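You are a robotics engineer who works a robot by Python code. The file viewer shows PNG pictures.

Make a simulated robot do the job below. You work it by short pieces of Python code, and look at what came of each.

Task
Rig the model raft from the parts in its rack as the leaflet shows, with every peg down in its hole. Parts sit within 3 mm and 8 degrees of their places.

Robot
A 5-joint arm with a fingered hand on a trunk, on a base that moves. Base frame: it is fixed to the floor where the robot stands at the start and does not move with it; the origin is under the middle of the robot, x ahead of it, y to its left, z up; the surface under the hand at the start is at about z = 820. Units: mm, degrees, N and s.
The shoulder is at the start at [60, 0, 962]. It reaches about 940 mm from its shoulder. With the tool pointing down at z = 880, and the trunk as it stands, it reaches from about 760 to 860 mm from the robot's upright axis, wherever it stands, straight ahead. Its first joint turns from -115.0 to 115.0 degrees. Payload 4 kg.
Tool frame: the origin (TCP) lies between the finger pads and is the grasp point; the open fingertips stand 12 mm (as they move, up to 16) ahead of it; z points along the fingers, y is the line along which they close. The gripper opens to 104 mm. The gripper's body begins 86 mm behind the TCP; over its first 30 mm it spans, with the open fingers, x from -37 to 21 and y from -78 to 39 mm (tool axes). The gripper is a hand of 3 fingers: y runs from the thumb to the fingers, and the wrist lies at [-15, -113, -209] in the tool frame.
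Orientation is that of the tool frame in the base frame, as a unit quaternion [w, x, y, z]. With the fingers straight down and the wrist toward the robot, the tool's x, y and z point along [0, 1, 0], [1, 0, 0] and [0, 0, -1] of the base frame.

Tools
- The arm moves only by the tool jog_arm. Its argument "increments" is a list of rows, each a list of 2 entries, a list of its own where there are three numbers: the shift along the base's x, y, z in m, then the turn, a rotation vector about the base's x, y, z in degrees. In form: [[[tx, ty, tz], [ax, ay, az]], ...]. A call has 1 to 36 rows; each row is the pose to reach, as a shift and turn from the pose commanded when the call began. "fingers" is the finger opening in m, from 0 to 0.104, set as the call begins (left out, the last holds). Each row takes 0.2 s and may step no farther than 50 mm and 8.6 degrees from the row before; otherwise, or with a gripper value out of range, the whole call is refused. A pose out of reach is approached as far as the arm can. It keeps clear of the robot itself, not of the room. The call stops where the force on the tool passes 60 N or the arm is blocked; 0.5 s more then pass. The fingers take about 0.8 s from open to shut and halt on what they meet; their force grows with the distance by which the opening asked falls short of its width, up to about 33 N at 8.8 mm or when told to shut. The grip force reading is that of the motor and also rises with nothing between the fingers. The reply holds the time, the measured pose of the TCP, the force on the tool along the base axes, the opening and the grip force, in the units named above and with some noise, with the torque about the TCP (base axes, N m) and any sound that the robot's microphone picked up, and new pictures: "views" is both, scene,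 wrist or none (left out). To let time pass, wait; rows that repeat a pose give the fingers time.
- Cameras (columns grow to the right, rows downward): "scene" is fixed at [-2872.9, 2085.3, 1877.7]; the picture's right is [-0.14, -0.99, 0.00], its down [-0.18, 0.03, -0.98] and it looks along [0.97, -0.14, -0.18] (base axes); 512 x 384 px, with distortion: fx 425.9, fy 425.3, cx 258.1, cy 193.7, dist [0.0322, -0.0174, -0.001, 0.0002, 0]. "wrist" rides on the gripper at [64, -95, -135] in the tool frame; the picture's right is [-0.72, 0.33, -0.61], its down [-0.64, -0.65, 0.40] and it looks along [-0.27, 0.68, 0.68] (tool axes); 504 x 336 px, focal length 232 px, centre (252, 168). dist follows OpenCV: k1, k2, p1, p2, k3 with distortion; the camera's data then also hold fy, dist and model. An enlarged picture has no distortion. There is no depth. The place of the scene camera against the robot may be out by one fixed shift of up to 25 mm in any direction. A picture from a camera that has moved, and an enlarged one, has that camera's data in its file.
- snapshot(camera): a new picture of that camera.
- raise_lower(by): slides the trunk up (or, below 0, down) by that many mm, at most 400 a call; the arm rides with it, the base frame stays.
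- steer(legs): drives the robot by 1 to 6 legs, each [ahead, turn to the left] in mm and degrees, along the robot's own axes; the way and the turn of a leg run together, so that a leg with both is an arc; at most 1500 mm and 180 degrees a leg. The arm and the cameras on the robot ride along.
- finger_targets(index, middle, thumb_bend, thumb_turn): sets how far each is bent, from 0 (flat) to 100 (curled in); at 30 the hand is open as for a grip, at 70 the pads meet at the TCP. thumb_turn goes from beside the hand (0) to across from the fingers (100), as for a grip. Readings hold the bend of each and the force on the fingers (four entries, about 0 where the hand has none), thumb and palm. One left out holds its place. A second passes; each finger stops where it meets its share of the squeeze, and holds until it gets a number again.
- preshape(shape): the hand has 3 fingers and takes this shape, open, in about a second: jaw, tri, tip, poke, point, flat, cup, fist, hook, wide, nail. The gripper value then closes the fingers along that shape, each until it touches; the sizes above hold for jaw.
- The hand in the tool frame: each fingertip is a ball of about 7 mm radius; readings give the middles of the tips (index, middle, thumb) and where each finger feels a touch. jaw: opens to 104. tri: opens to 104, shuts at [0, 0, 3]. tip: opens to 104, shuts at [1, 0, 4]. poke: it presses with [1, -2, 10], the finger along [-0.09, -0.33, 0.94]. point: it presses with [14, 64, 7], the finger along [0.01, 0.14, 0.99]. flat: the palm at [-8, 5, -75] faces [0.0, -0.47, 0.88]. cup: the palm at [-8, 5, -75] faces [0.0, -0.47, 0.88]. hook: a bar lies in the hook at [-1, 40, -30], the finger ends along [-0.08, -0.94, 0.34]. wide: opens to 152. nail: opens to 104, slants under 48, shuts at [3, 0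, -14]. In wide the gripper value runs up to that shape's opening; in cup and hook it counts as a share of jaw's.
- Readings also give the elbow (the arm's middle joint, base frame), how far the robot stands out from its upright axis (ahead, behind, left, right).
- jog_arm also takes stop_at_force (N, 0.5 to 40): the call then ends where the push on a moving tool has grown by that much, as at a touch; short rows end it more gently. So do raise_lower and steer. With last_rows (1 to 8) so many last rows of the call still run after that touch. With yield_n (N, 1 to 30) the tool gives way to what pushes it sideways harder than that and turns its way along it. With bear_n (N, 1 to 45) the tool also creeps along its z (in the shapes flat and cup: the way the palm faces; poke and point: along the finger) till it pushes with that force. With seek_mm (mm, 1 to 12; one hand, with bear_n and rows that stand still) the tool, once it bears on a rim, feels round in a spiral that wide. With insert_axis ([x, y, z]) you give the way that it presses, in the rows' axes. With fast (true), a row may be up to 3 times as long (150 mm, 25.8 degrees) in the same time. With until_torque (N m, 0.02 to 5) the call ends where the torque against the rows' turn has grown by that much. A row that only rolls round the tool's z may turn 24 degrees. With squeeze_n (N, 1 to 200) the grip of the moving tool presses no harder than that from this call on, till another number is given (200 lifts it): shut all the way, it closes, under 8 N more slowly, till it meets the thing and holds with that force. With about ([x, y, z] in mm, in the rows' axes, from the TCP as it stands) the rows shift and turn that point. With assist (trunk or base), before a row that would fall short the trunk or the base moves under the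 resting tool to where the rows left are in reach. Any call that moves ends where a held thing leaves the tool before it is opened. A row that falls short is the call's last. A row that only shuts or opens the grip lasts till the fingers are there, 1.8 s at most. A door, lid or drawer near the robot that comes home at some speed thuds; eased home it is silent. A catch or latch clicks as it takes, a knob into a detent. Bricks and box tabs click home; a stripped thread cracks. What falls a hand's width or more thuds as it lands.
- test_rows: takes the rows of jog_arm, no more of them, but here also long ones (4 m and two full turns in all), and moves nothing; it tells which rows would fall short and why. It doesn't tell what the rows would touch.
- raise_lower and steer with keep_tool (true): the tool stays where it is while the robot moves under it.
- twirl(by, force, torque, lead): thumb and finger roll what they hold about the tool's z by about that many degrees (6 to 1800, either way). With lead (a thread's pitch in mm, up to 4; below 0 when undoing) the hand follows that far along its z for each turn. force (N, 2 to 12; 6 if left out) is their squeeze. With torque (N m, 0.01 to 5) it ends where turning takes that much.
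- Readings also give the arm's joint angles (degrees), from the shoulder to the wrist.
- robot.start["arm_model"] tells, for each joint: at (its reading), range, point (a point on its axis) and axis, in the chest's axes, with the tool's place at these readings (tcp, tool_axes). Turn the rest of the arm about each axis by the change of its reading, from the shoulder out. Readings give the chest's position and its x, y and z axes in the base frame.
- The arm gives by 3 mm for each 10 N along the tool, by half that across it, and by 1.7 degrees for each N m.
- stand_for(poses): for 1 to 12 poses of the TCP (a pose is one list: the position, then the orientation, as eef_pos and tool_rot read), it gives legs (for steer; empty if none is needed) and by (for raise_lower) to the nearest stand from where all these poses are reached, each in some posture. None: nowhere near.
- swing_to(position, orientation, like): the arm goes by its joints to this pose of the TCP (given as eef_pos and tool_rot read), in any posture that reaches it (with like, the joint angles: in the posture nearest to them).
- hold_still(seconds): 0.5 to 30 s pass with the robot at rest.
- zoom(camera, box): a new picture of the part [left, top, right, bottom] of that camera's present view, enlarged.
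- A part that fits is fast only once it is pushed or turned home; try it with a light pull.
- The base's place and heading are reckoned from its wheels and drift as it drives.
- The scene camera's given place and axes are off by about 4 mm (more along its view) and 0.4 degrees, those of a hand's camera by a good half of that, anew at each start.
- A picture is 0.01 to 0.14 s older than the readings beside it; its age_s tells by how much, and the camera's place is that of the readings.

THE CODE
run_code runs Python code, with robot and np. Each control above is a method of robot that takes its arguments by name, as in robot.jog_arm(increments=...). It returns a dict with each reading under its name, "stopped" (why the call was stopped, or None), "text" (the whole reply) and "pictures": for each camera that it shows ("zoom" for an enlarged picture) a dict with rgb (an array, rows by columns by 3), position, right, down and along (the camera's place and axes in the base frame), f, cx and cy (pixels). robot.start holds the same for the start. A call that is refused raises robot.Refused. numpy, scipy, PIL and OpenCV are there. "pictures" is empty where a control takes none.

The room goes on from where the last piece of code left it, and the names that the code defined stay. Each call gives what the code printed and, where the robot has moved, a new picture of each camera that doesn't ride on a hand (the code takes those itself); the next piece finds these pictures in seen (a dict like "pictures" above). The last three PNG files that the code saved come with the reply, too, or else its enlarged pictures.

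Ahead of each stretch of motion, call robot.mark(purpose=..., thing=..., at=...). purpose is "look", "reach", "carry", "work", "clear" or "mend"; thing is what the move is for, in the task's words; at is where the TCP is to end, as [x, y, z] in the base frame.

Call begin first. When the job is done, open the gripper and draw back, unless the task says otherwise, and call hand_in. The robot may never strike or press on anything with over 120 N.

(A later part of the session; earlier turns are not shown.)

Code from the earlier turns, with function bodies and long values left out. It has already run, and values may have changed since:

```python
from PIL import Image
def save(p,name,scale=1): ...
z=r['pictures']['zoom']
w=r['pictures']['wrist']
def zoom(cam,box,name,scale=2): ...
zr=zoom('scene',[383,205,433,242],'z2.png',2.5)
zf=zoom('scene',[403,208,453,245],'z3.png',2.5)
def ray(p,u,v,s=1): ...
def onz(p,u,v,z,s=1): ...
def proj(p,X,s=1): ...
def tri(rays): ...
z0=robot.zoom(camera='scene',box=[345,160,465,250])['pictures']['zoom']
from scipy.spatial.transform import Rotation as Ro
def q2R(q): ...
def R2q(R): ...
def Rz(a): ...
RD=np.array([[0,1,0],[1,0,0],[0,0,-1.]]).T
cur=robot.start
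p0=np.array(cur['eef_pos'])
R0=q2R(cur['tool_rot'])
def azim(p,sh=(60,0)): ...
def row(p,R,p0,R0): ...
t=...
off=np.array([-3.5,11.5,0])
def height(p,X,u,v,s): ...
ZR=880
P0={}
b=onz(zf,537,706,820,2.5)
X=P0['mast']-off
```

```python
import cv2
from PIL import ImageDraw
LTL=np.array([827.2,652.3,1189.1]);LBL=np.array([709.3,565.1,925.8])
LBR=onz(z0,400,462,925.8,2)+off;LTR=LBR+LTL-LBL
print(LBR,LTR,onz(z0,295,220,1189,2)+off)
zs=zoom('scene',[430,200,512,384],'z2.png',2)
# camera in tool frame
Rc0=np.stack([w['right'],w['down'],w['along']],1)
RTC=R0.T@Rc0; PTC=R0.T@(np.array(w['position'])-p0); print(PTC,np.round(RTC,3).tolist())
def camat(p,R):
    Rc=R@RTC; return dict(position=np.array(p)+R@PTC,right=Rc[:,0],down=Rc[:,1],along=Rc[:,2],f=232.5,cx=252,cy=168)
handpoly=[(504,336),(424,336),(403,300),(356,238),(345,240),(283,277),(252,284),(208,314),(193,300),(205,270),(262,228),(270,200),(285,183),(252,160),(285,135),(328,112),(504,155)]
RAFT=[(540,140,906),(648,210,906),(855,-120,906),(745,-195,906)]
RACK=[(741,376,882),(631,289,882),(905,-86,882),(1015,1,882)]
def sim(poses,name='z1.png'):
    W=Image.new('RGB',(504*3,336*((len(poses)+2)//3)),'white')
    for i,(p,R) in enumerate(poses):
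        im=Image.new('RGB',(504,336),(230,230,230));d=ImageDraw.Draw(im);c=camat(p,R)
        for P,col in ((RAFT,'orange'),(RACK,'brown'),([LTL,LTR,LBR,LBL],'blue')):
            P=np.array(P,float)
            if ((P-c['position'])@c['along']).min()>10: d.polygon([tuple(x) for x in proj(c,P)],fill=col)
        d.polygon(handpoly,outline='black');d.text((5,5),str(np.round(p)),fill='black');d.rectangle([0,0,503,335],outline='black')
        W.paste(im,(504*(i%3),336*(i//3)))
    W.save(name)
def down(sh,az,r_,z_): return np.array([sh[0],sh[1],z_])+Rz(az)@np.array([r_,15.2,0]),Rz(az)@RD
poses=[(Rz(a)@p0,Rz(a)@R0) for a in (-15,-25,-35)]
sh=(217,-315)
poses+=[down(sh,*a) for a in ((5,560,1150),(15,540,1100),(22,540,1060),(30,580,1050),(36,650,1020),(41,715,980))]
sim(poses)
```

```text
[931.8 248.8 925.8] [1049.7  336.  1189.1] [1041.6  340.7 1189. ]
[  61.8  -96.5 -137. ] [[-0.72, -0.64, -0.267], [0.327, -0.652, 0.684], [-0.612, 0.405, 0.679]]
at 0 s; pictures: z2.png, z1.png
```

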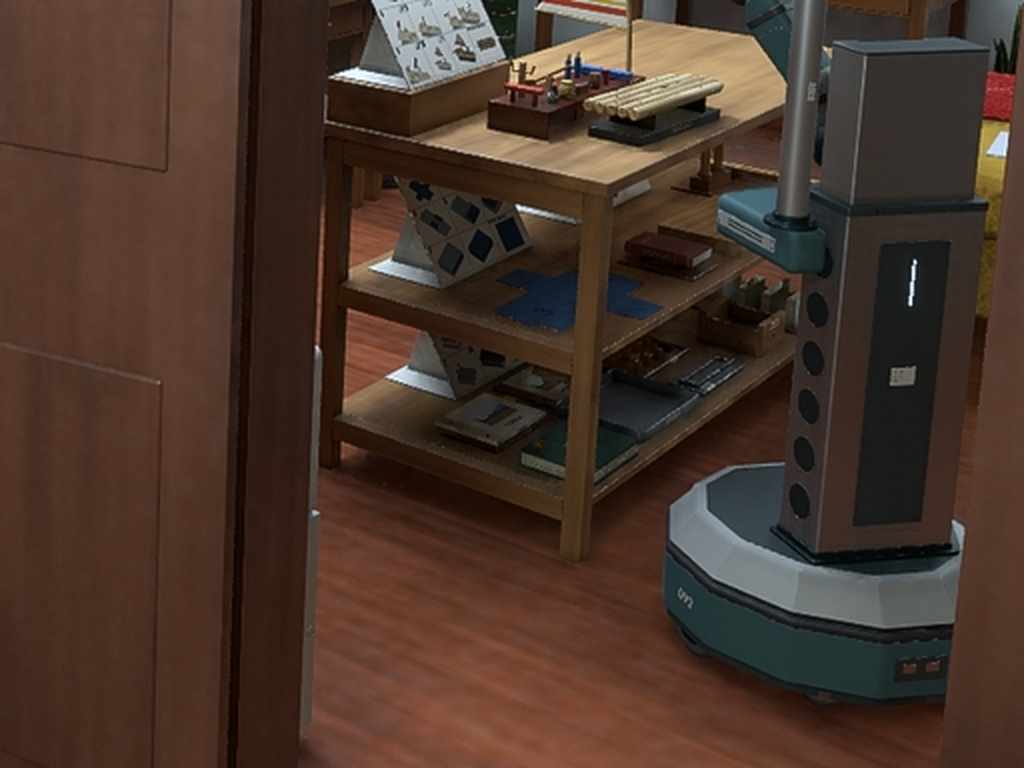

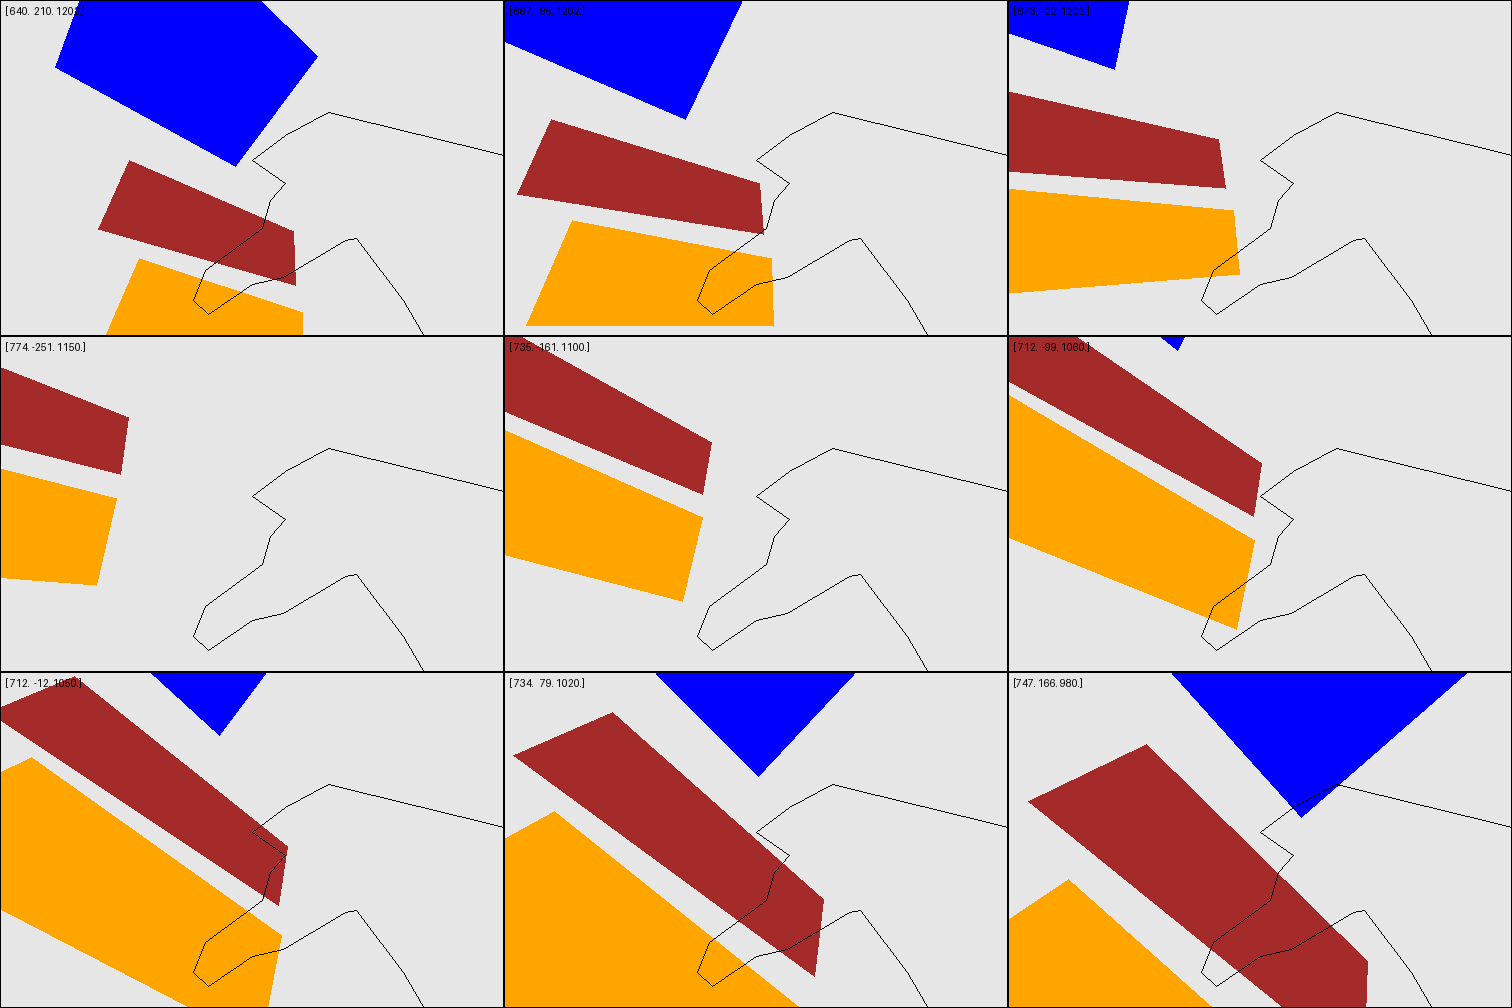

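```python
print('chair',onz(zs,980,320,0,2),'leg',onz(zs,577,560,0,2),'doorpost',onz(zs,300,755,0,2))
LOG=[]
def show(r,keys=('time','eef_pos','tool_rot','contact_force','opening','grasp_force','joint angles','robot x, y, heading','chest position')):
    print('stopped:',r['stopped'],'|',' '.join(f"{k}={r[k]}" for k in keys if k in r))
robot.mark(purpose='reach',thing='centreboard',at=[768,152,895])
cur=robot.steer(legs=[[0,-13]]); print(cur['text'])
w2=robot.snapshot(camera='wrist')['pictures']['wrist']; save(w2,'w1.png',2)
print(proj(w2,[LTL,LTR,LBR,LBL]))
```

```text
chair [ 1438.4 -1464.      0. ] leg [340.7 304.5   0. ] doorpost [-215.2 1094.9    0. ]
time: 1.3
eef_pos: [633.2, 228.1, 1203.3]
tool_rot: [0.0, 0.565, 0.825, 0.0]
contact_force: [0.3, -0.3, 0.6]
ft_torque: [0.0, 0.01, 0.03]
opening: 103.4
grasp_force: 0.0
shape: jaw
bend: [30.0, 30.0, 30.0, 97.0]
finger forces: [0.0, 0.1, 0.0, 0.0, 0.1, 0.1]
fingertips: [[5.9, 58.7, 2.8], [-11.4, 59.0, 3.4], [0.0, -59.1, 1.9]]
joint angles: [-34.7, 29.0, 0.0, 38.4, 0.0, 75.6, 0.2]
elbow: [240.9, 58.5, 1240.9]
trunk travel left (down, up): [-475.0, 515.0]
robot x, y, heading: [0.1, -0.4, -13.2]
stands out: [638.0, 286.0, 416.0, 326.0]
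chest position: [-0.6, -0.7, 961.9]
chest axes: [[0.9734, -0.2292, 0.0], [0.2292, 0.9734, -0.0002], [0.0, 0.0002, 1.0]]
[[ 152.5 -109.7]
 [ 328.9   68.8]
 [ 244.9  174. ]
 [  74.7   76.4]]
at 1 s; pictures: scene, w1.png
```

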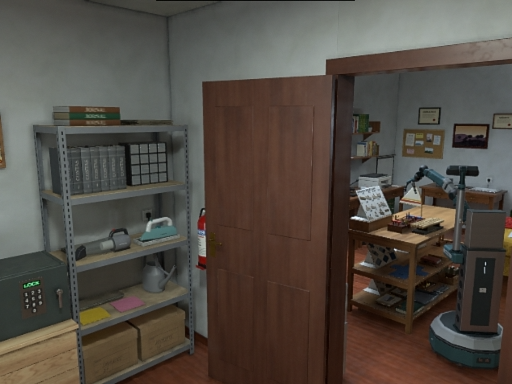

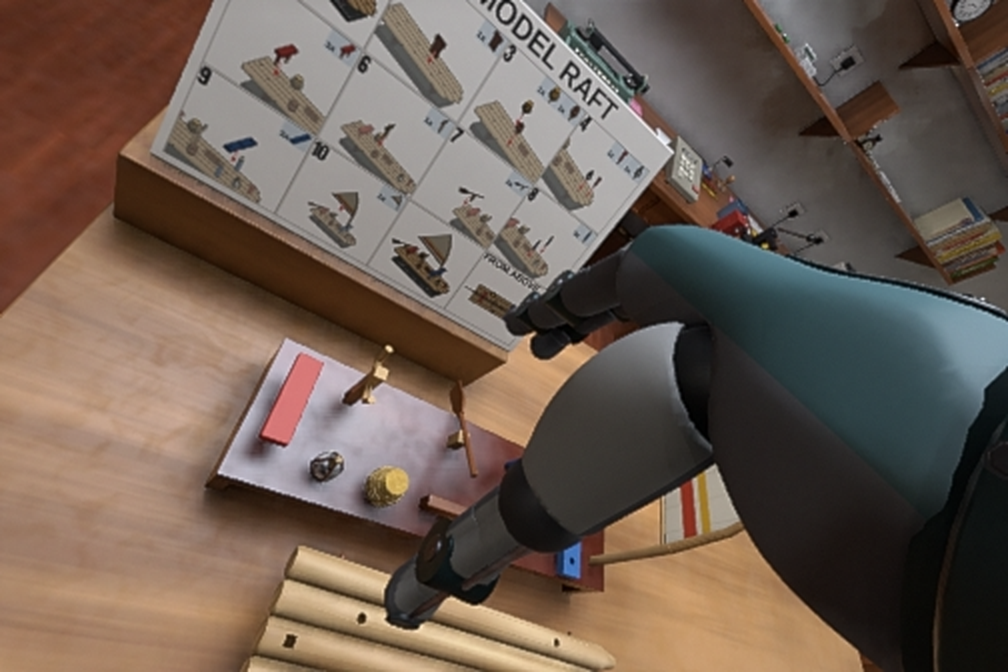

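```python
def zoomat(X,half=42,cam='wrist',base=None):
    c=base or robot.snapshot(camera=cam)['pictures'][cam]
    u,v=proj(c,X); H,W=c['rgb'].shape[:2]; hv=half*H/W
    u=np.clip(u,half,W-half); v=np.clip(v,hv,H-hv)
    return robot.zoom(camera=cam,box=[int(round(u-half)),int(round(v-hv)),int(round(u+half)),int(round(v+hv))])['pictures']['zoom']
def rect(p,O,ex,ey,W,H):
    uu,vv=np.meshgrid((np.arange(W)+.5)/W,(np.arange(H)+.5)/H)
    X=np.array(O)+uu[...,None]*np.array(ex)+vv[...,None]*np.array(ey)
    m=proj(p,X).astype(np.float32)
    return cv2.remap(p['rgb'],m[...,0],m[...,1],cv2.INTER_CUBIC)
ex=LTR-LTL; ey=LBL-LTL
def panel(i,j,base,half=48):
    O=LTL+ex*(0.0+j*0.245)+ey*(0.10+i*0.29); a=ex*0.27;b=ey*0.32
    zp=zoomat(O+a/2+b/2,half,base=base)
    return rect(zp,O,a,b,700,660)
PN={}
for k,(i,j) in dict(p2=(0,1),p3=(0,2),p4=(0,3),p6=(1,1),p7=(1,2),p8=(1,3),p10=(2,1),fin=(2,2),above=(2,3)).items(): PN[k]=panel(i,j,w2,54 if j==1 else 45)
Image.fromarray(np.vstack([np.hstack([PN['p2'],PN['p3']]),np.hstack([PN['p4'],PN['p6']])])).save('z1.png')
Image.fromarray(np.vstack([np.hstack([PN['p7'],PN['p8']]),np.hstack([PN['p10'],PN['fin']])])).save('z2.png')
Image.fromarray(PN['above']).save('z3.png')
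```

```text
at 1 s; pictures: z1.png, z2.png, z3.png
```

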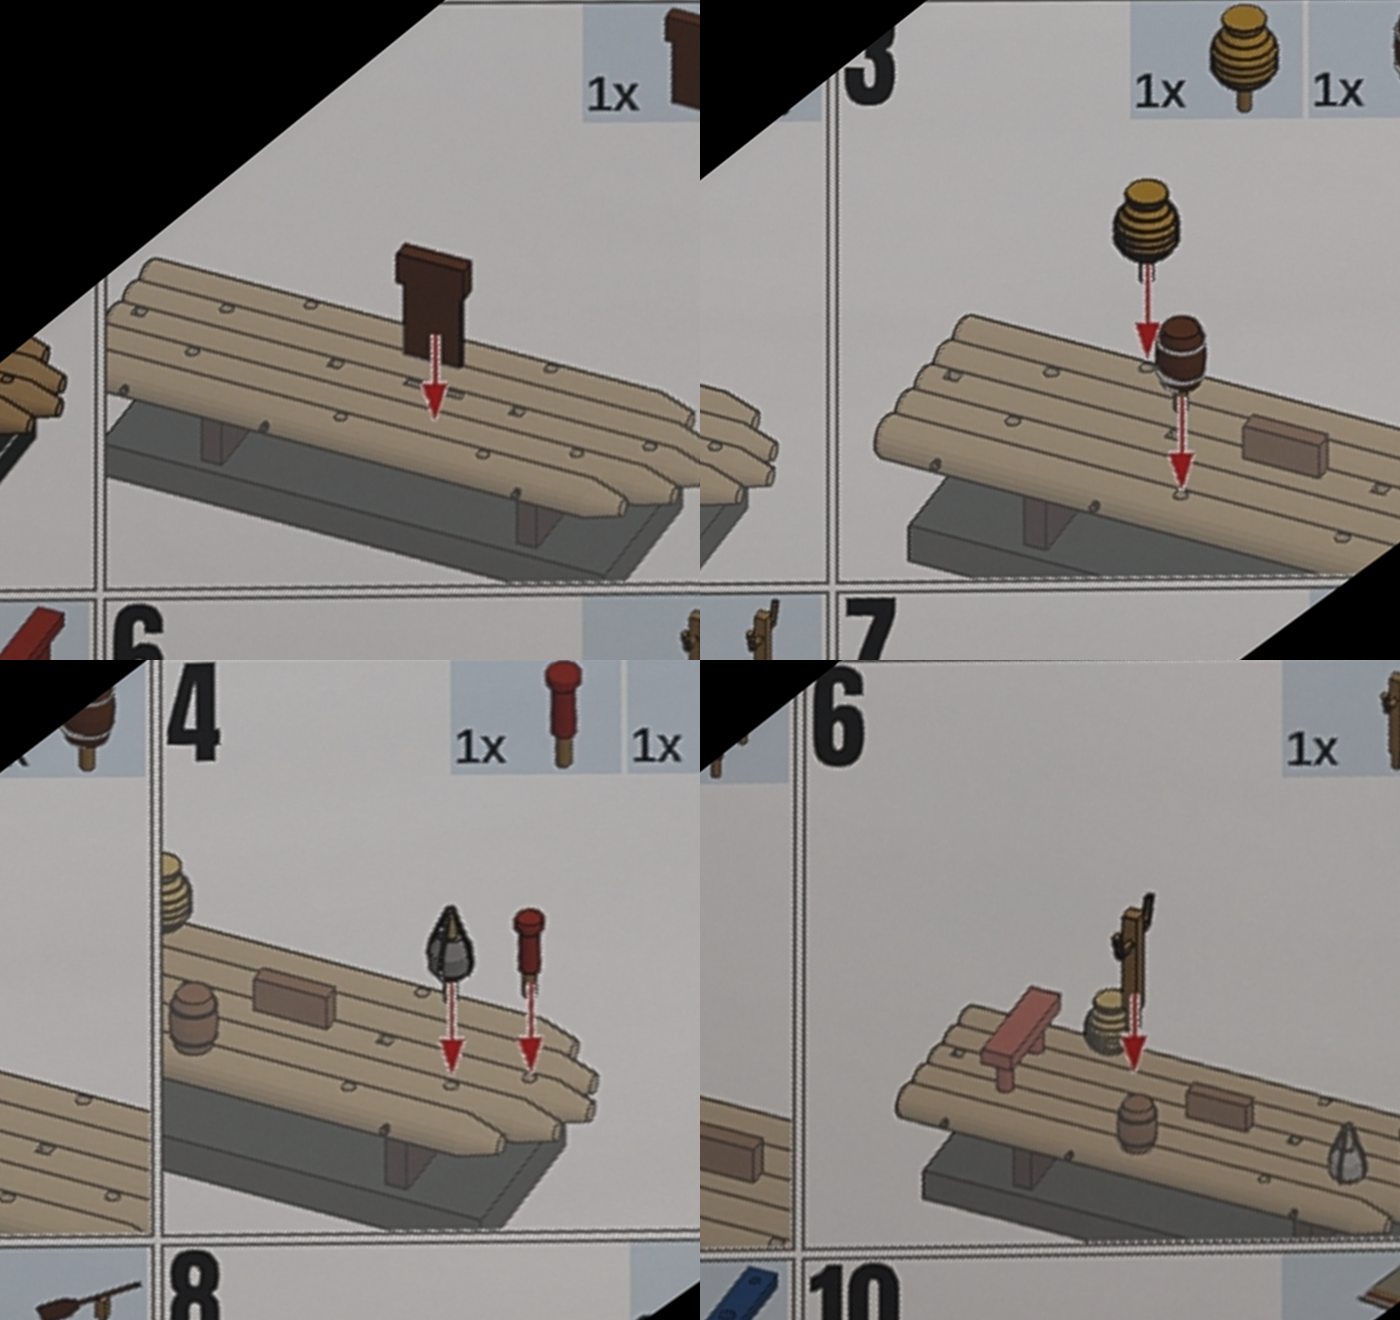

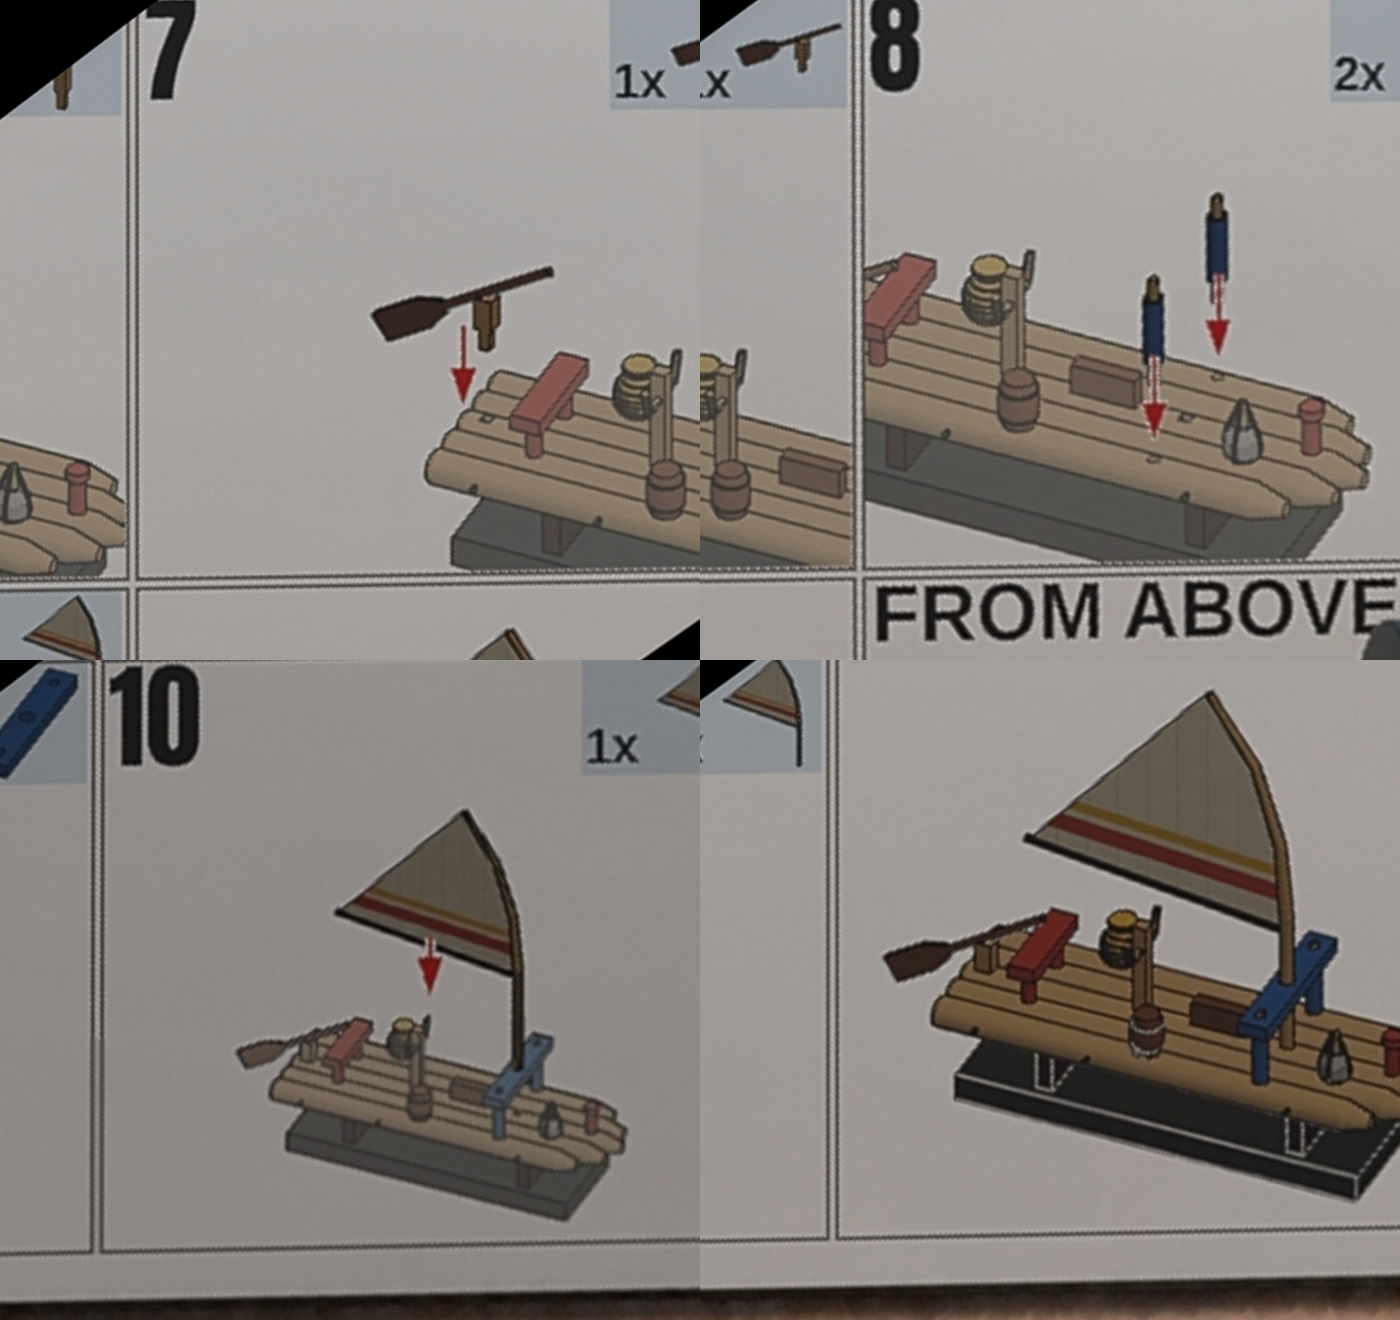

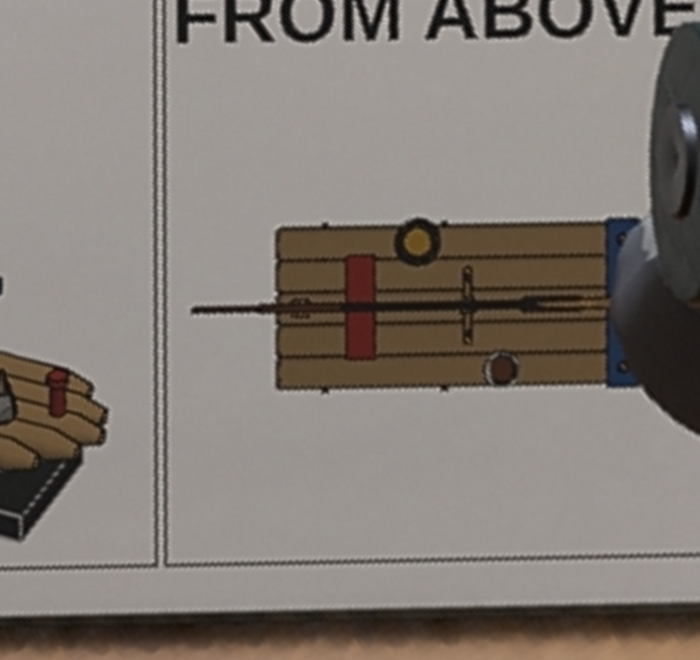

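```python
def tiles(n=3):
    # whole wrist view in n x n enlargements, stitched into one sharp picture
    base=robot.snapshot(camera='wrist')['pictures']['wrist']
    H,W=base['rgb'].shape[:2]; out=np.zeros((H*n,W*n,3),np.uint8); 
    for i in range(n):
        for j in range(n):
            box=[j*W//n,i*H//n,(j+1)*W//n,(i+1)*H//n]
            zp=robot.zoom(camera='wrist',box=box)['pictures']['zoom']
            out[i*H:(i+1)*H,j*W:(j+1)*W]=zp['rgb']
            if i==0 and j==0: first=zp
            last=zp
    p=dict(first); p['rgb']=out
    p['chk']=(first['f'],first['cx'],first['cy'],last['cx']+(n-1)*W,last['cy']+(n-1)*H,np.array(first['position'])-np.array(last['position']))
    return p
T2=tiles(4); print(T2['chk'],T2['position'],w2['position'])
def crop(p,box,name,scale=1):
    im=Image.fromarray(p['rgb']).crop(box)
    if scale!=1: im=im.resize((int(im.width*scale),int(im.height*scale)),Image.LANCZOS)
    im.save(name)
crop(T2,(380,620,1380,1344),'z1.png',1.5)
cur=robot.steer(legs=[[0,-14]]); show(cur)
T3=tiles(4); print(T3['chk'])
crop(T3,(0,300,1400,1344),'z2.png',1)
```

```text
(930.0, 1008.0, 672.0, 1008.0, 672.0, array([0., 0., 0.])) [ 520.9  252.6 1338. ] [ 520.9  252.6 1338. ]
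stopped: None | time=2.7 eef_pos=[669.6, 66.4, 1203.1] tool_rot=[-0.001, 0.663, 0.749, 0.001] contact_force=[0.4, -0.8, 0.6] opening=103.4 grasp_force=0.0 joint angles=[-34.8, 28.8, 0.0, 38.7, 0.0, 75.5, 0.3] robot x, y, heading=[-0.3, 2.5, -27.7] chest position=[-0.5, -0.6, 961.9]
(930.0, 1008.0, 672.0, 1008.0, 672.0, array([0., 0., 0.]))
at 3 s; pictures: scene, z1.png, z2.png
```

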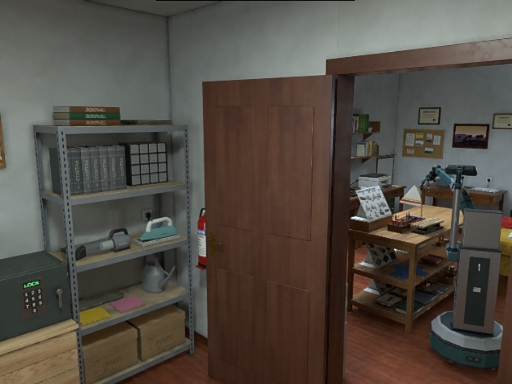

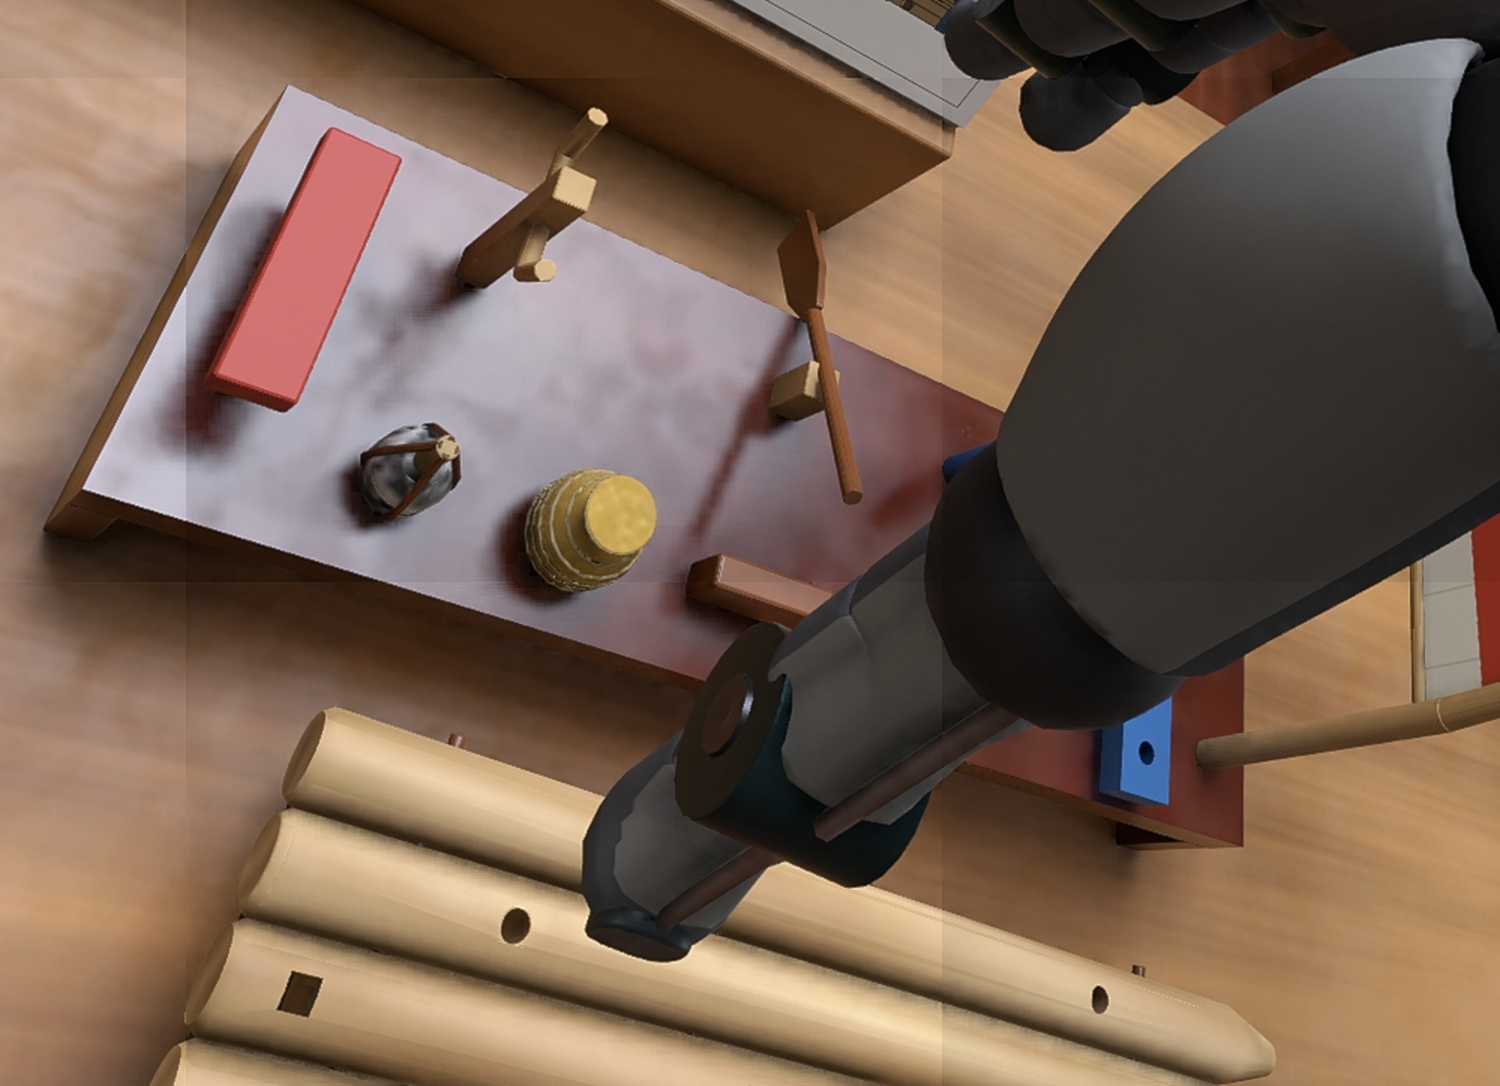

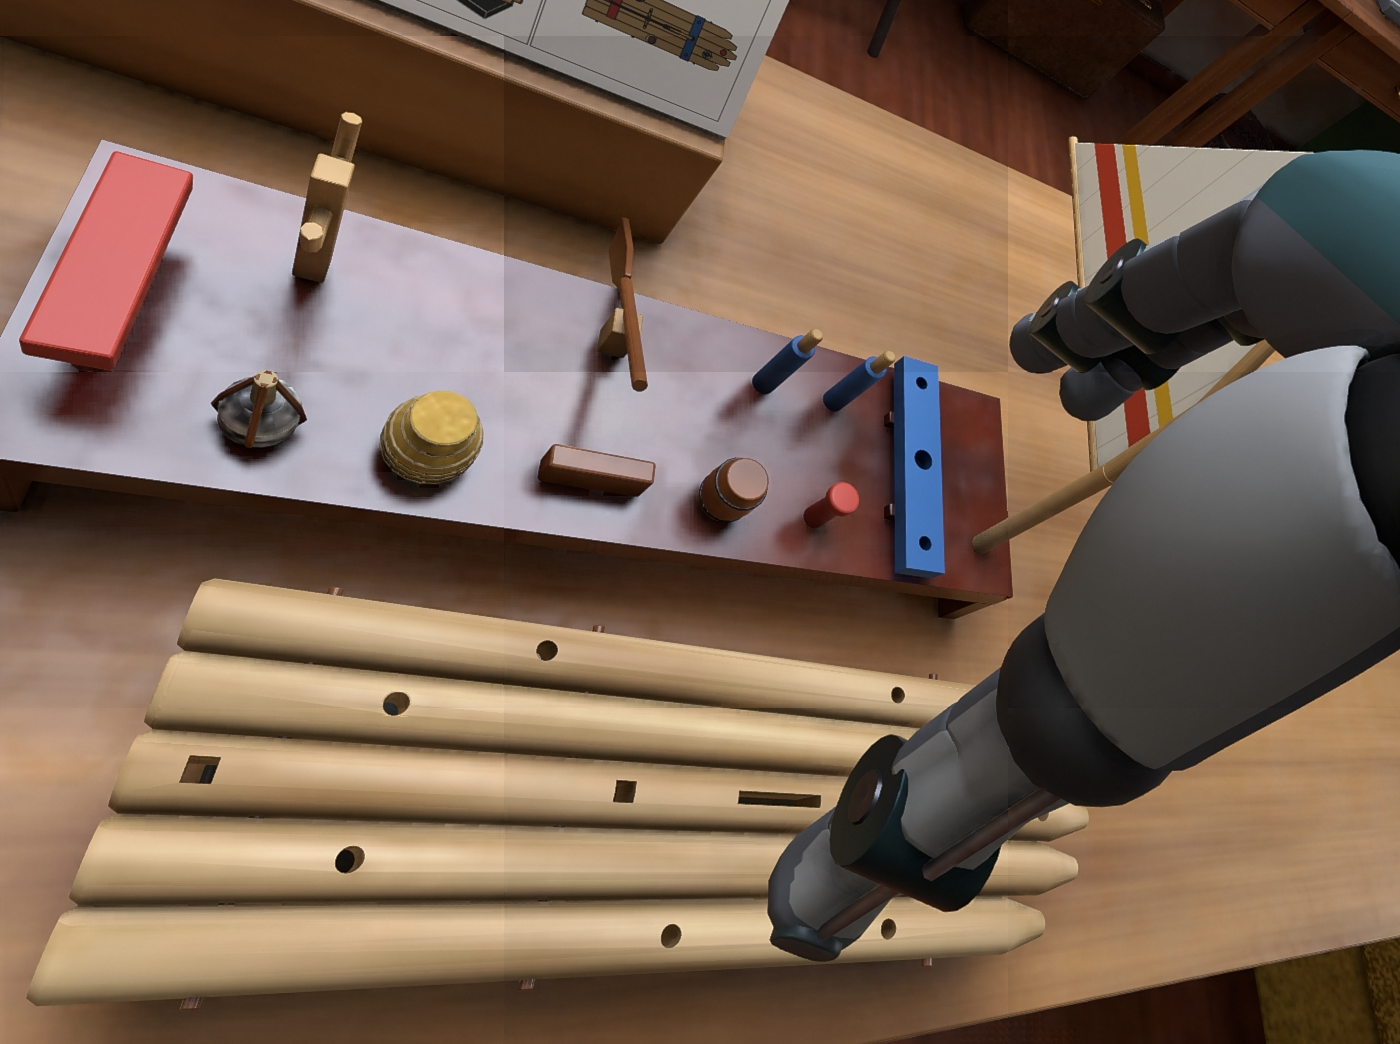

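```python
def a2(u,v): return (380+u/1.5,620+v/1.5)
def a3(u,v): return (u,v+300)
M={ 'rackFL':((288,85),(102,140)),
'bench1':((331,127),(115,151)),'bench2':((402,158),(192,173)),'bench3':((295,402),(112,358)),'bench4':((214,375),(20,341)),
'crossTop':((574,188),(333,169)),'crossF':((597,117),(351,119)),'crossN':((542,271),(311,237)),
'anchorTop':((447,447),(265,380)),'basketTop':((620,514),(443,417)),'oarHandle':((852,497),(640,385)),'oarTip':((810,211),(626,218)),'oarNeck':((813,309),(627,278)),
'boardFL':((724,555),(556,445)),'blueHoleN':((1146,752),(925,543)),'blueC':((1169,805),(944,574)),'rackNR':((1243,821),(1011,597)),
'mastRing':((1442,716),(1108,477)),
'hOar':((299,994),(200,769)),'hBenchA':((515,926),(396,703)),'hPostA':((1100,999),(898,694))}
for k,(a,b) in M.items():
    X,e=tri([ray(T2,*a2(*a)),ray(T3,*a3(*b))]); print(k,X,np.round(e[0],2))
```

```text
rackFL [745.9 374.4 873.7] 1.22
bench1 [730.4 346.  914.6] 1.25
bench2 [744.1 327.  914.9] 1.04
bench3 [676.2 277.5 912.9] 0.97
bench4 [661.3 295.5 915.9] 1.03
crossTop [765.3 287.2 955.7] 1.26
crossF [788.2 303.8 953.6] 0.95
crossN [742.8 270.3 949.5] 0.35
anchorTop [702.6 241.9 918.7] 0.74
basketTop [738.6 192.7 914.9] 0.94
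oarHandle [802.2 148.8 934.7] 0.99
oarTip [920.9 234.8 857.7] 1.03
oarNeck [876.5 202.1 878.7] 1.42
boardFL [771.9 155.7 895.5] 0.87
blueHoleN [882.2 -23.6 891. ] 0.55
blueC [874.9 -43.4 893.1] 0.23
rackNR [ 931.  -105.7  854.2] 4.06
mastRing [931.6 -60.  990.9] 0.06
hOar [602.3 147.8 899.4] 0.92
hBenchA [652.4 119.1 899.1] 0.86
hPostA [797.6 -56.7 896.4] 0.62
at 3 s; pictures: none, as the robot has not moved
```

```python
H3=dict(oar=(200,769),benchA=(396,703),benchB=(349,859),basket=(547,650),cross=(624,791),barrel=(671,935),slot=(779,799),postA=(898,694),postB=(888,928))
for ZD in (900,):
    HH={k:onz(T3,*a3(*v),ZD) for k,v in H3.items()}
    d=HH['slot']-HH['oar']; ang=np.degrees(np.arctan2(d[1],d[0])); print('dir',ang,ang+90)
    for k,X in HH.items(): print(k,X,(Rz(-ang)@(X-HH['oar']))[:2])
RK={}
for k,(u,v,zz_) in dict(board=(604,457,896),barrel=(743,479,909),bollard=(843,498,909),postA=(816,334,938),postB=(888,356,938),blueF=(922,382,892),blueM=(923,459,892),blueN=(925,543,892),b1=(905,357,892),b2=(938,365,892),b3=(944,573,892),b4=(906,571,892),mast=(982,544,876),oarblk=(616,345,876),rFL=(102,140,876),rFR=(999,398,876),rNR=(1011,597,876)).items():
    RK[k]=onz(T3,*a3(u,v),zz_); print(k,RK[k],(Rz(53.8)@(RK[k]-np.array([745,374,0])))[:2])
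print('boom',tri([ray(T3,*a3(1073,137)),(ray(z0,460,358,2)[0]+off,ray(z0,460,358,2)[1])]))
```

```text
dir -57.391823729231454 32.608176270768546
oar [603.1 148.1 900. ] [0. 0.]
benchA [653.  119.4 900. ] [51.1 26.6]
benchB [608.2  90.8 900. ] [ 51.  -26.6]
basket [701.8  92.3 900. ] [100.2  53.1]
cross [679.9  28.  900. ] [142.5  -0. ]
barrel [651.  -24.8 900. ] [171.5 -52.8]
slot [718.2 -31.7 900. ] [213.5  -0. ]
postA [796.4 -55.2 900. ] [275.4  53.3]
postB [ 706.9 -112.1  900. ] [275.1 -52.7]
board [784.3 137.2 896. ] [ 214.3 -108.2]
barrel [819.9  82.2 909. ] [ 279.7 -111.9]
bollard [853.6  35.5 909. ] [ 337.3 -112.3]
postA [897.3 109.6 938. ] [303.3 -33.3]
postB [923.6  72.4 938. ] [348.8 -34. ]
blueF [969.7  39.7 892. ] [402.5 -16.1]
blueM [925.7   8.5 892. ] [401.7 -70.1]
blueN [882.2 -23.2 892. ] [ 401.6 -123.9]
b1 [974.3  58.7 892. ] [389.8  -1.2]
b2 [990.5  38.7 892. ] [415.5   0.1]
b3 [876.5 -43.4 892. ] [ 414.5 -140.4]
b4 [859.2 -23.2 892. ] [ 388.  -142.4]
mast [923.8 -60.4 876. ] [ 456.1 -112.3]
oarblk [844.8 178.  876. ] [217.1 -35.2]
rFL [746.3 373.8 876. ] [0.9 0.9]
rFR [1026.2  -13.2  876. ] [478.6  -1.8]
rNR [910.2 -96.3 876. ] [ 477.1 -144.4]
boom (array([1125.3,   86.1, 1001.7]), [0.8400736630257163, 0.8400736630259166])
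at 3 s; pictures: none, as the robot has not moved
```

```python
import time
am=robot.start['arm_model']
TA=np.array(am['tool_axes']).T; U_,_,Vt=np.linalg.svd(TA); TA=U_@Vt
A_T=TA.T@np.array(am['axis'][6]); W_T=TA.T@(np.array(am['point'][5])-np.array(am['tcp']))
print(np.round(A_T,4).tolist(),W_T, TA.T@(np.array(am['point'][6])-np.array(am['tcp'])))
TO=np.array([315,318.]); SV=np.array([np.cos(np.radians(-53.8)),np.sin(np.radians(-53.8))]); NV=np.array([-SV[1],SV[0]])
def sn(p): d=np.array(p[:2])-TO; return np.array([d@SV,d@NV])
def xy(s,n): return TO+s*SV+n*NV
def base(r=None):
    r=r or cur; c=np.array(r['chest position']); ax=np.array(r['chest axes'][0]); h=np.degrees(np.arctan2(ax[1],ax[0]))
    return c,h,c[:2]+60*ax[:2]
def drive_sim(c,h,legs):
    c=np.array(c[:2],float)
    for d,t in legs:
        ch=d*np.sinc(np.radians(t)/2/np.pi); a=np.radians(h+t/2); c=c+ch*np.array([np.cos(a),np.sin(a)]); h+=t
    return c,h
def turn_arc(cg,hg):
    c,h,_=base(); d=np.array(cg)-c[:2]; a=np.degrees(np.arctan2(d[1],d[0])); t=2*(hg-a)
    return [[0,float(hg-t-h)],[float(np.linalg.norm(d)/np.sinc(np.radians(t)/2/np.pi)),float(t)]]
print('board',sn(RK['board']),'slot',sn(HH['slot']))
hg=-36; shg=xy(sn(RK['board'])[0]+15,-425); cg=shg-60*np.array([np.cos(np.radians(hg)),np.sin(np.radians(hg))])
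legs=turn_arc(cg,hg); print(legs,cg,sn(cg),drive_sim(*base()[:2],legs))
robot.mark(purpose='reach',thing='centreboard',at=[784,137,890])
cur=robot.steer(legs=legs); show(cur); print(base(),sn(base()[2]))
```

```text
[0.0, 0.6019, 0.7987] [ -15.2 -113.5 -209.2] [ -15.1  -71.4 -153.2]
board [423.1 271.9] slot [520.3 118.8]
[[0, -44.259656869960565], [315.3266417706648, 35.81379356203517]] [ 182.2 -251.3] [ 381.  -443.3] (array([ 182.2, -251.3]), np.float64(-36.0))
stopped: None | time=7.1 eef_pos=[859.1, -279.5, 1202.1] tool_rot=[-0.001, 0.712, 0.702, 0.001] contact_force=[0.7, -0.2, 0.3] opening=103.4 grasp_force=0.0 joint angles=[-34.7, 28.8, 0.0, 38.8, 0.0, 75.4, 0.3] robot x, y, heading=[184.2, -254.4, -35.4] chest position=[187.9, -253.9, 962.0]
(array([ 187.9, -253.9,  962. ]), np.float64(-35.266603008251366), array([ 236.9, -288.5])) [ 443.3 -421.3]
at 7 s; pictures: scene
```

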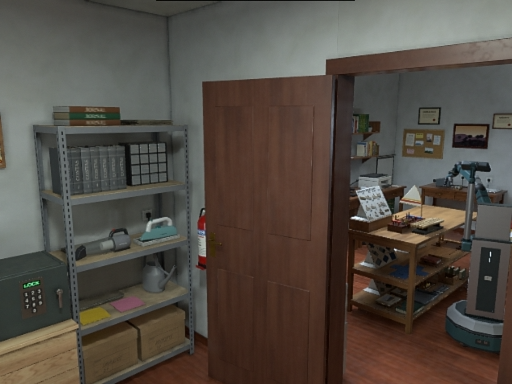

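```python
for i in range(4):
    r=robot.snapshot(camera='wrist'); c=r['pictures']['wrist']
    print(r['text'][:200].replace('\n',' | '),c['position'],np.round(c['along'],4).tolist(),c['age_s'])
    time.sleep(0.3)
print(r.keys())
for i in range(3):
    r=robot.hold_still(seconds=0.5); show(r); c=robot.snapshot(camera='wrist')['pictures']['wrist'];print(c['position'],np.round(c['along'],4).tolist())
cur=r
```

```text
taken [ 765.9 -214.5 1337.5] [0.679, -0.2766, -0.6801] 0.11
taken [ 765.9 -214.5 1337.5] [0.679, -0.2766, -0.6801] 0.11
taken [ 765.9 -214.5 1337.5] [0.679, -0.2766, -0.6801] 0.11
taken [ 765.9 -214.5 1337.5] [0.679, -0.2766, -0.6801] 0.11
dict_keys(['stopped', 'text', 'taken', 'pictures'])
stopped: None | time=7.6 eef_pos=[858.8, -279.1, 1202.3] tool_rot=[-0.001, 0.712, 0.702, 0.001] contact_force=[-0.4, -0.1, -0.4] opening=103.4 grasp_force=0.1 joint angles=[-34.7, 28.8, 0.0, 38.8, 0.0, 75.4, 0.3] robot x, y, heading=[184.2, -254.4, -35.3] chest position=[187.7, -253.8, 962.0]
[ 765.5 -214.2 1337.7] [0.6793, -0.2764, -0.6799]
stopped: None | time=8.1 eef_pos=[858.9, -279.3, 1202.3] tool_rot=[-0.001, 0.712, 0.702, 0.001] contact_force=[-0.7, 1.7, 0.0] opening=103.4 grasp_force=0.1 joint angles=[-34.7, 28.8, 0.0, 38.8, 0.0, 75.4, 0.3] robot x, y, heading=[184.2, -254.4, -35.4] chest position=[187.7, -253.9, 962.0]
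[ 765.6 -214.3 1337.6] [0.6792, -0.2765, -0.6799]
stopped: None | time=8.6 eef_pos=[858.9, -279.3, 1202.3] tool_rot=[-0.001, 0.712, 0.702, 0.001] contact_force=[-0.5, -0.7, 0.5] opening=103.4 grasp_force=0.1 joint angles=[-34.7, 28.8, 0.0, 38.8, 0.0, 75.4, 0.3] robot x, y, heading=[184.2, -254.4, -35.4] chest position=[187.7, -253.9, 962.0]
[ 765.6 -214.3 1337.6] [0.6792, -0.2765, -0.6799]
at 9 s; pictures: scene
```

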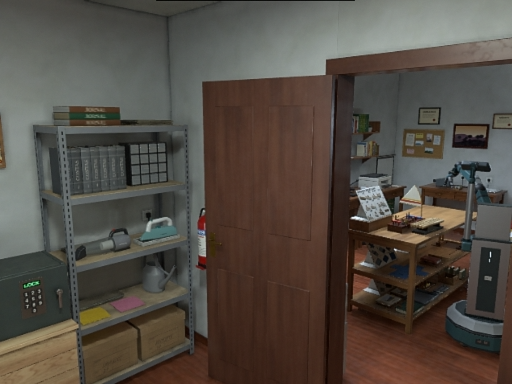

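```python
from scipy.interpolate import CubicSpline, PchipInterpolator
PTC=np.array([64,-95,-135.])
PAIRS=[(robot.start,w)]
def camR(c):
    M_=np.stack([c['right'],c['down'],c['along']],1); U_,_,Vt=np.linalg.svd(M_); return U_@Vt
RTC=(q2R(robot.start['tool_rot']).T@camR(w))
def toolof(c):
    R=camR(c)@RTC.T; return np.array(c['position'])-R@PTC,R
def now():
    c=robot.snapshot(camera='wrist')['pictures']['wrist']; return toolof(c)
def az_for(p,RL,sh=None):
    sh=base()[2] if sh is None else sh
    wl=RL@W_T; d=np.array(p[:2])-sh
    return np.degrees(np.arctan2(d[1],d[0])+np.arcsin(wl[1]/np.linalg.norm(d)))
def pose(p,RL=RD,sh=None): return Rz(az_for(p,RL,sh))@RL
def RLof(el,roll):
    # el: how far the roll axis points below the horizontal (53 = tool straight down), roll about that axis
    a0=RD@A_T; e0=np.degrees(np.arctan2(-a0[2],a0[0]))
    return Ro.from_euler('y',el-e0,degrees=True).as_matrix()@RD@Ro.from_rotvec(A_T/np.linalg.norm(A_T)*np.radians(roll)).as_matrix()
E0=np.degrees(np.arctan2(A_T[2],A_T[1]))
def eroll(R):
    a=R@A_T; az=np.degrees(np.arctan2(a[1],a[0])); el=np.degrees(np.arctan2(-a[2],np.hypot(a[0],a[1])))
    D=RLof(el,0).T@Rz(-az)@R; return az,el,float(Ro.from_matrix(D).as_rotvec(degrees=True)@A_T)
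def plan(wps,step=35,er=None,start=None,rstep=6.0):
    p,R=start or now(); _,el,ro=eroll(R)
    er=er or (E0,0)
    P=np.array([p]+[np.array(x,float) for x in wps]); d=np.r_[0,np.cumsum(np.maximum(np.linalg.norm(np.diff(P,axis=0),axis=1),1e-3))]
    f=PchipInterpolator(d/d[-1],P,axis=0)
    L=np.linalg.norm(np.diff(f(np.linspace(0,1,200)),axis=0),axis=1).sum()
    ang=max(abs(er[0]-el),abs(er[1]-ro))
    n=int(np.ceil(max(L/step,ang/rstep)*1.25))+(1 if L>6 else 0); n=max(n,1)
    while True:
        t=np.arange(1,n+1)/n; u=0.5*t+0.5*(3*t*t-2*t**3) if n>2 else t
        poses=[(f(x),pose(f(x),RLof(el+(er[0]-el)*x,ro+(er[1]-ro)*x))) for x in u]
        allp=[(p,R)]+poses
        ok=all(np.linalg.norm(b[0]-a[0])<48 and Ro.from_matrix(b[1]@a[1].T).magnitude()<np.radians(8.3) for a,b in zip(allp,allp[1:]))
        if ok: break
        n+=1
    return [[[float(x) for x in r_[0]],[float(x) for x in r_[1]]] for r_ in (row(a,b,p,R) for a,b in poses)]
def go(wps,step=35,er=None,quiet=False,**kw):
    global cur
    rows=plan(wps,step,er); assert len(rows)<=36,len(rows)
    cur=robot.jog_arm(increments=rows,**kw)
    c=robot.snapshot(camera='wrist')['pictures']['wrist']; PAIRS.append((cur,c)); p,R=toolof(c)
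    if not quiet:
        show(cur,('time','eef_pos','contact_force','opening','grasp_force','finger forces')); print('   tool',p,'err',p-np.array(wps[-1]),'az/el/roll',np.round(eroll(R),2).tolist(),'rows',len(rows))
    return cur
print(now(),eroll(now()[1]),az_for(now()[0],RD),E0)
sh=base()[2]
wp1=down(sh,16,530,1100)[0]; print(wp1)
sim([down(sh,*a) for a in ((12,530,1120),(16,530,1100),(20,540,1080),(25,560,1050),(30,620,1020),(36,690,960))])
print(robot.test_rows(increments=plan([wp1]))['text'][:200])
```

```text
(array([ 859.5, -279.6, 1202.5]), array([[ 0.,  1., -0.],
       [ 1., -0.,  0.],
       [ 0., -0., -1.]])) (np.float64(-0.7965699531893561), np.float64(53.04767457268881), 0.0799295208564867) -0.5747548230755062 53.000001383403486
[ 742.  -127.8 1100. ]
every row is in reach
fingertips at the last pose, as now bent (base frame): [[796.0, -106.0, 1096.0], [802.0, -122.0, 1095.0], [685.0, -144.0, 1097.0]]
at 9 s; pictures: scene, z1.png
```

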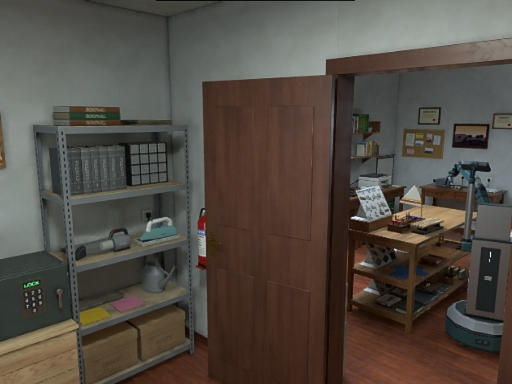

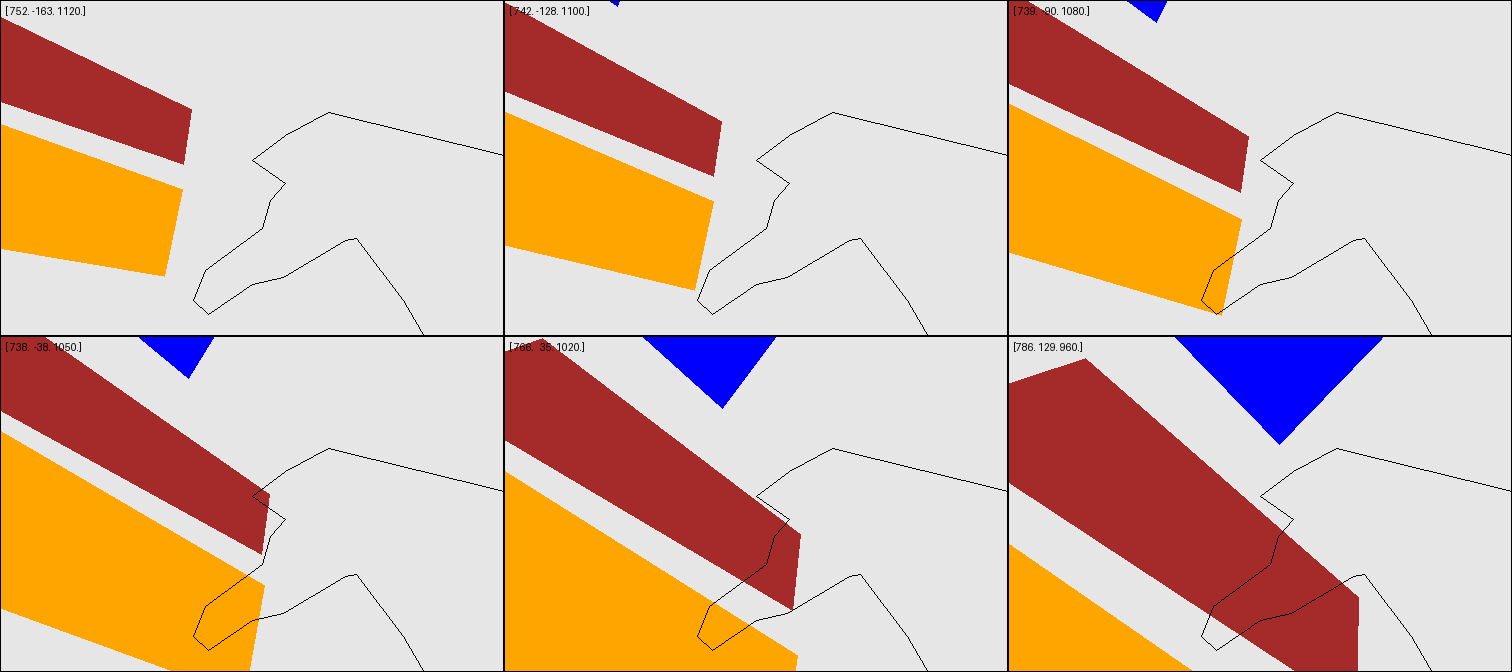

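```python
robot.mark(purpose='reach',thing='centreboard',at=[784,137,890])
go([[742,-128,1085]],fingers=0.045)
T4=tiles(4); crop(T4,(0,0,1300,1344),'z1.png')
go([[742,-15,1020]])
T5=tiles(4); crop(T5,(0,0,1400,1344),'z2.png')
```

```text
stopped: None | time=11.0 eef_pos=[741.7, -127.4, 1083.4] contact_force=[1.3, -0.3, -0.8] opening=45.0 grasp_force=0.0 finger forces=[0.0, 0.1, 0.0, 0.0, 0.0, 0.1]
   tool [ 742.2 -129.1 1085.4] err [ 0.2 -1.1  0.4] az/el/roll [15.69, 52.91, -0.42] rows 10
stopped: None | time=12.6 eef_pos=[742.1, -13.6, 1019.1] contact_force=[0.1, 0.8, 0.3] opening=45.0 grasp_force=0.1 finger forces=[0.0, 0.1, 0.0, 0.0, 0.0, 0.0]
   tool [ 742.9  -14.8 1019.3] err [ 0.9  0.2 -0.7] az/el/roll [26.8, 52.94, 0.29] rows 6
at 13 s; pictures: scene, z1.png, z2.png
```

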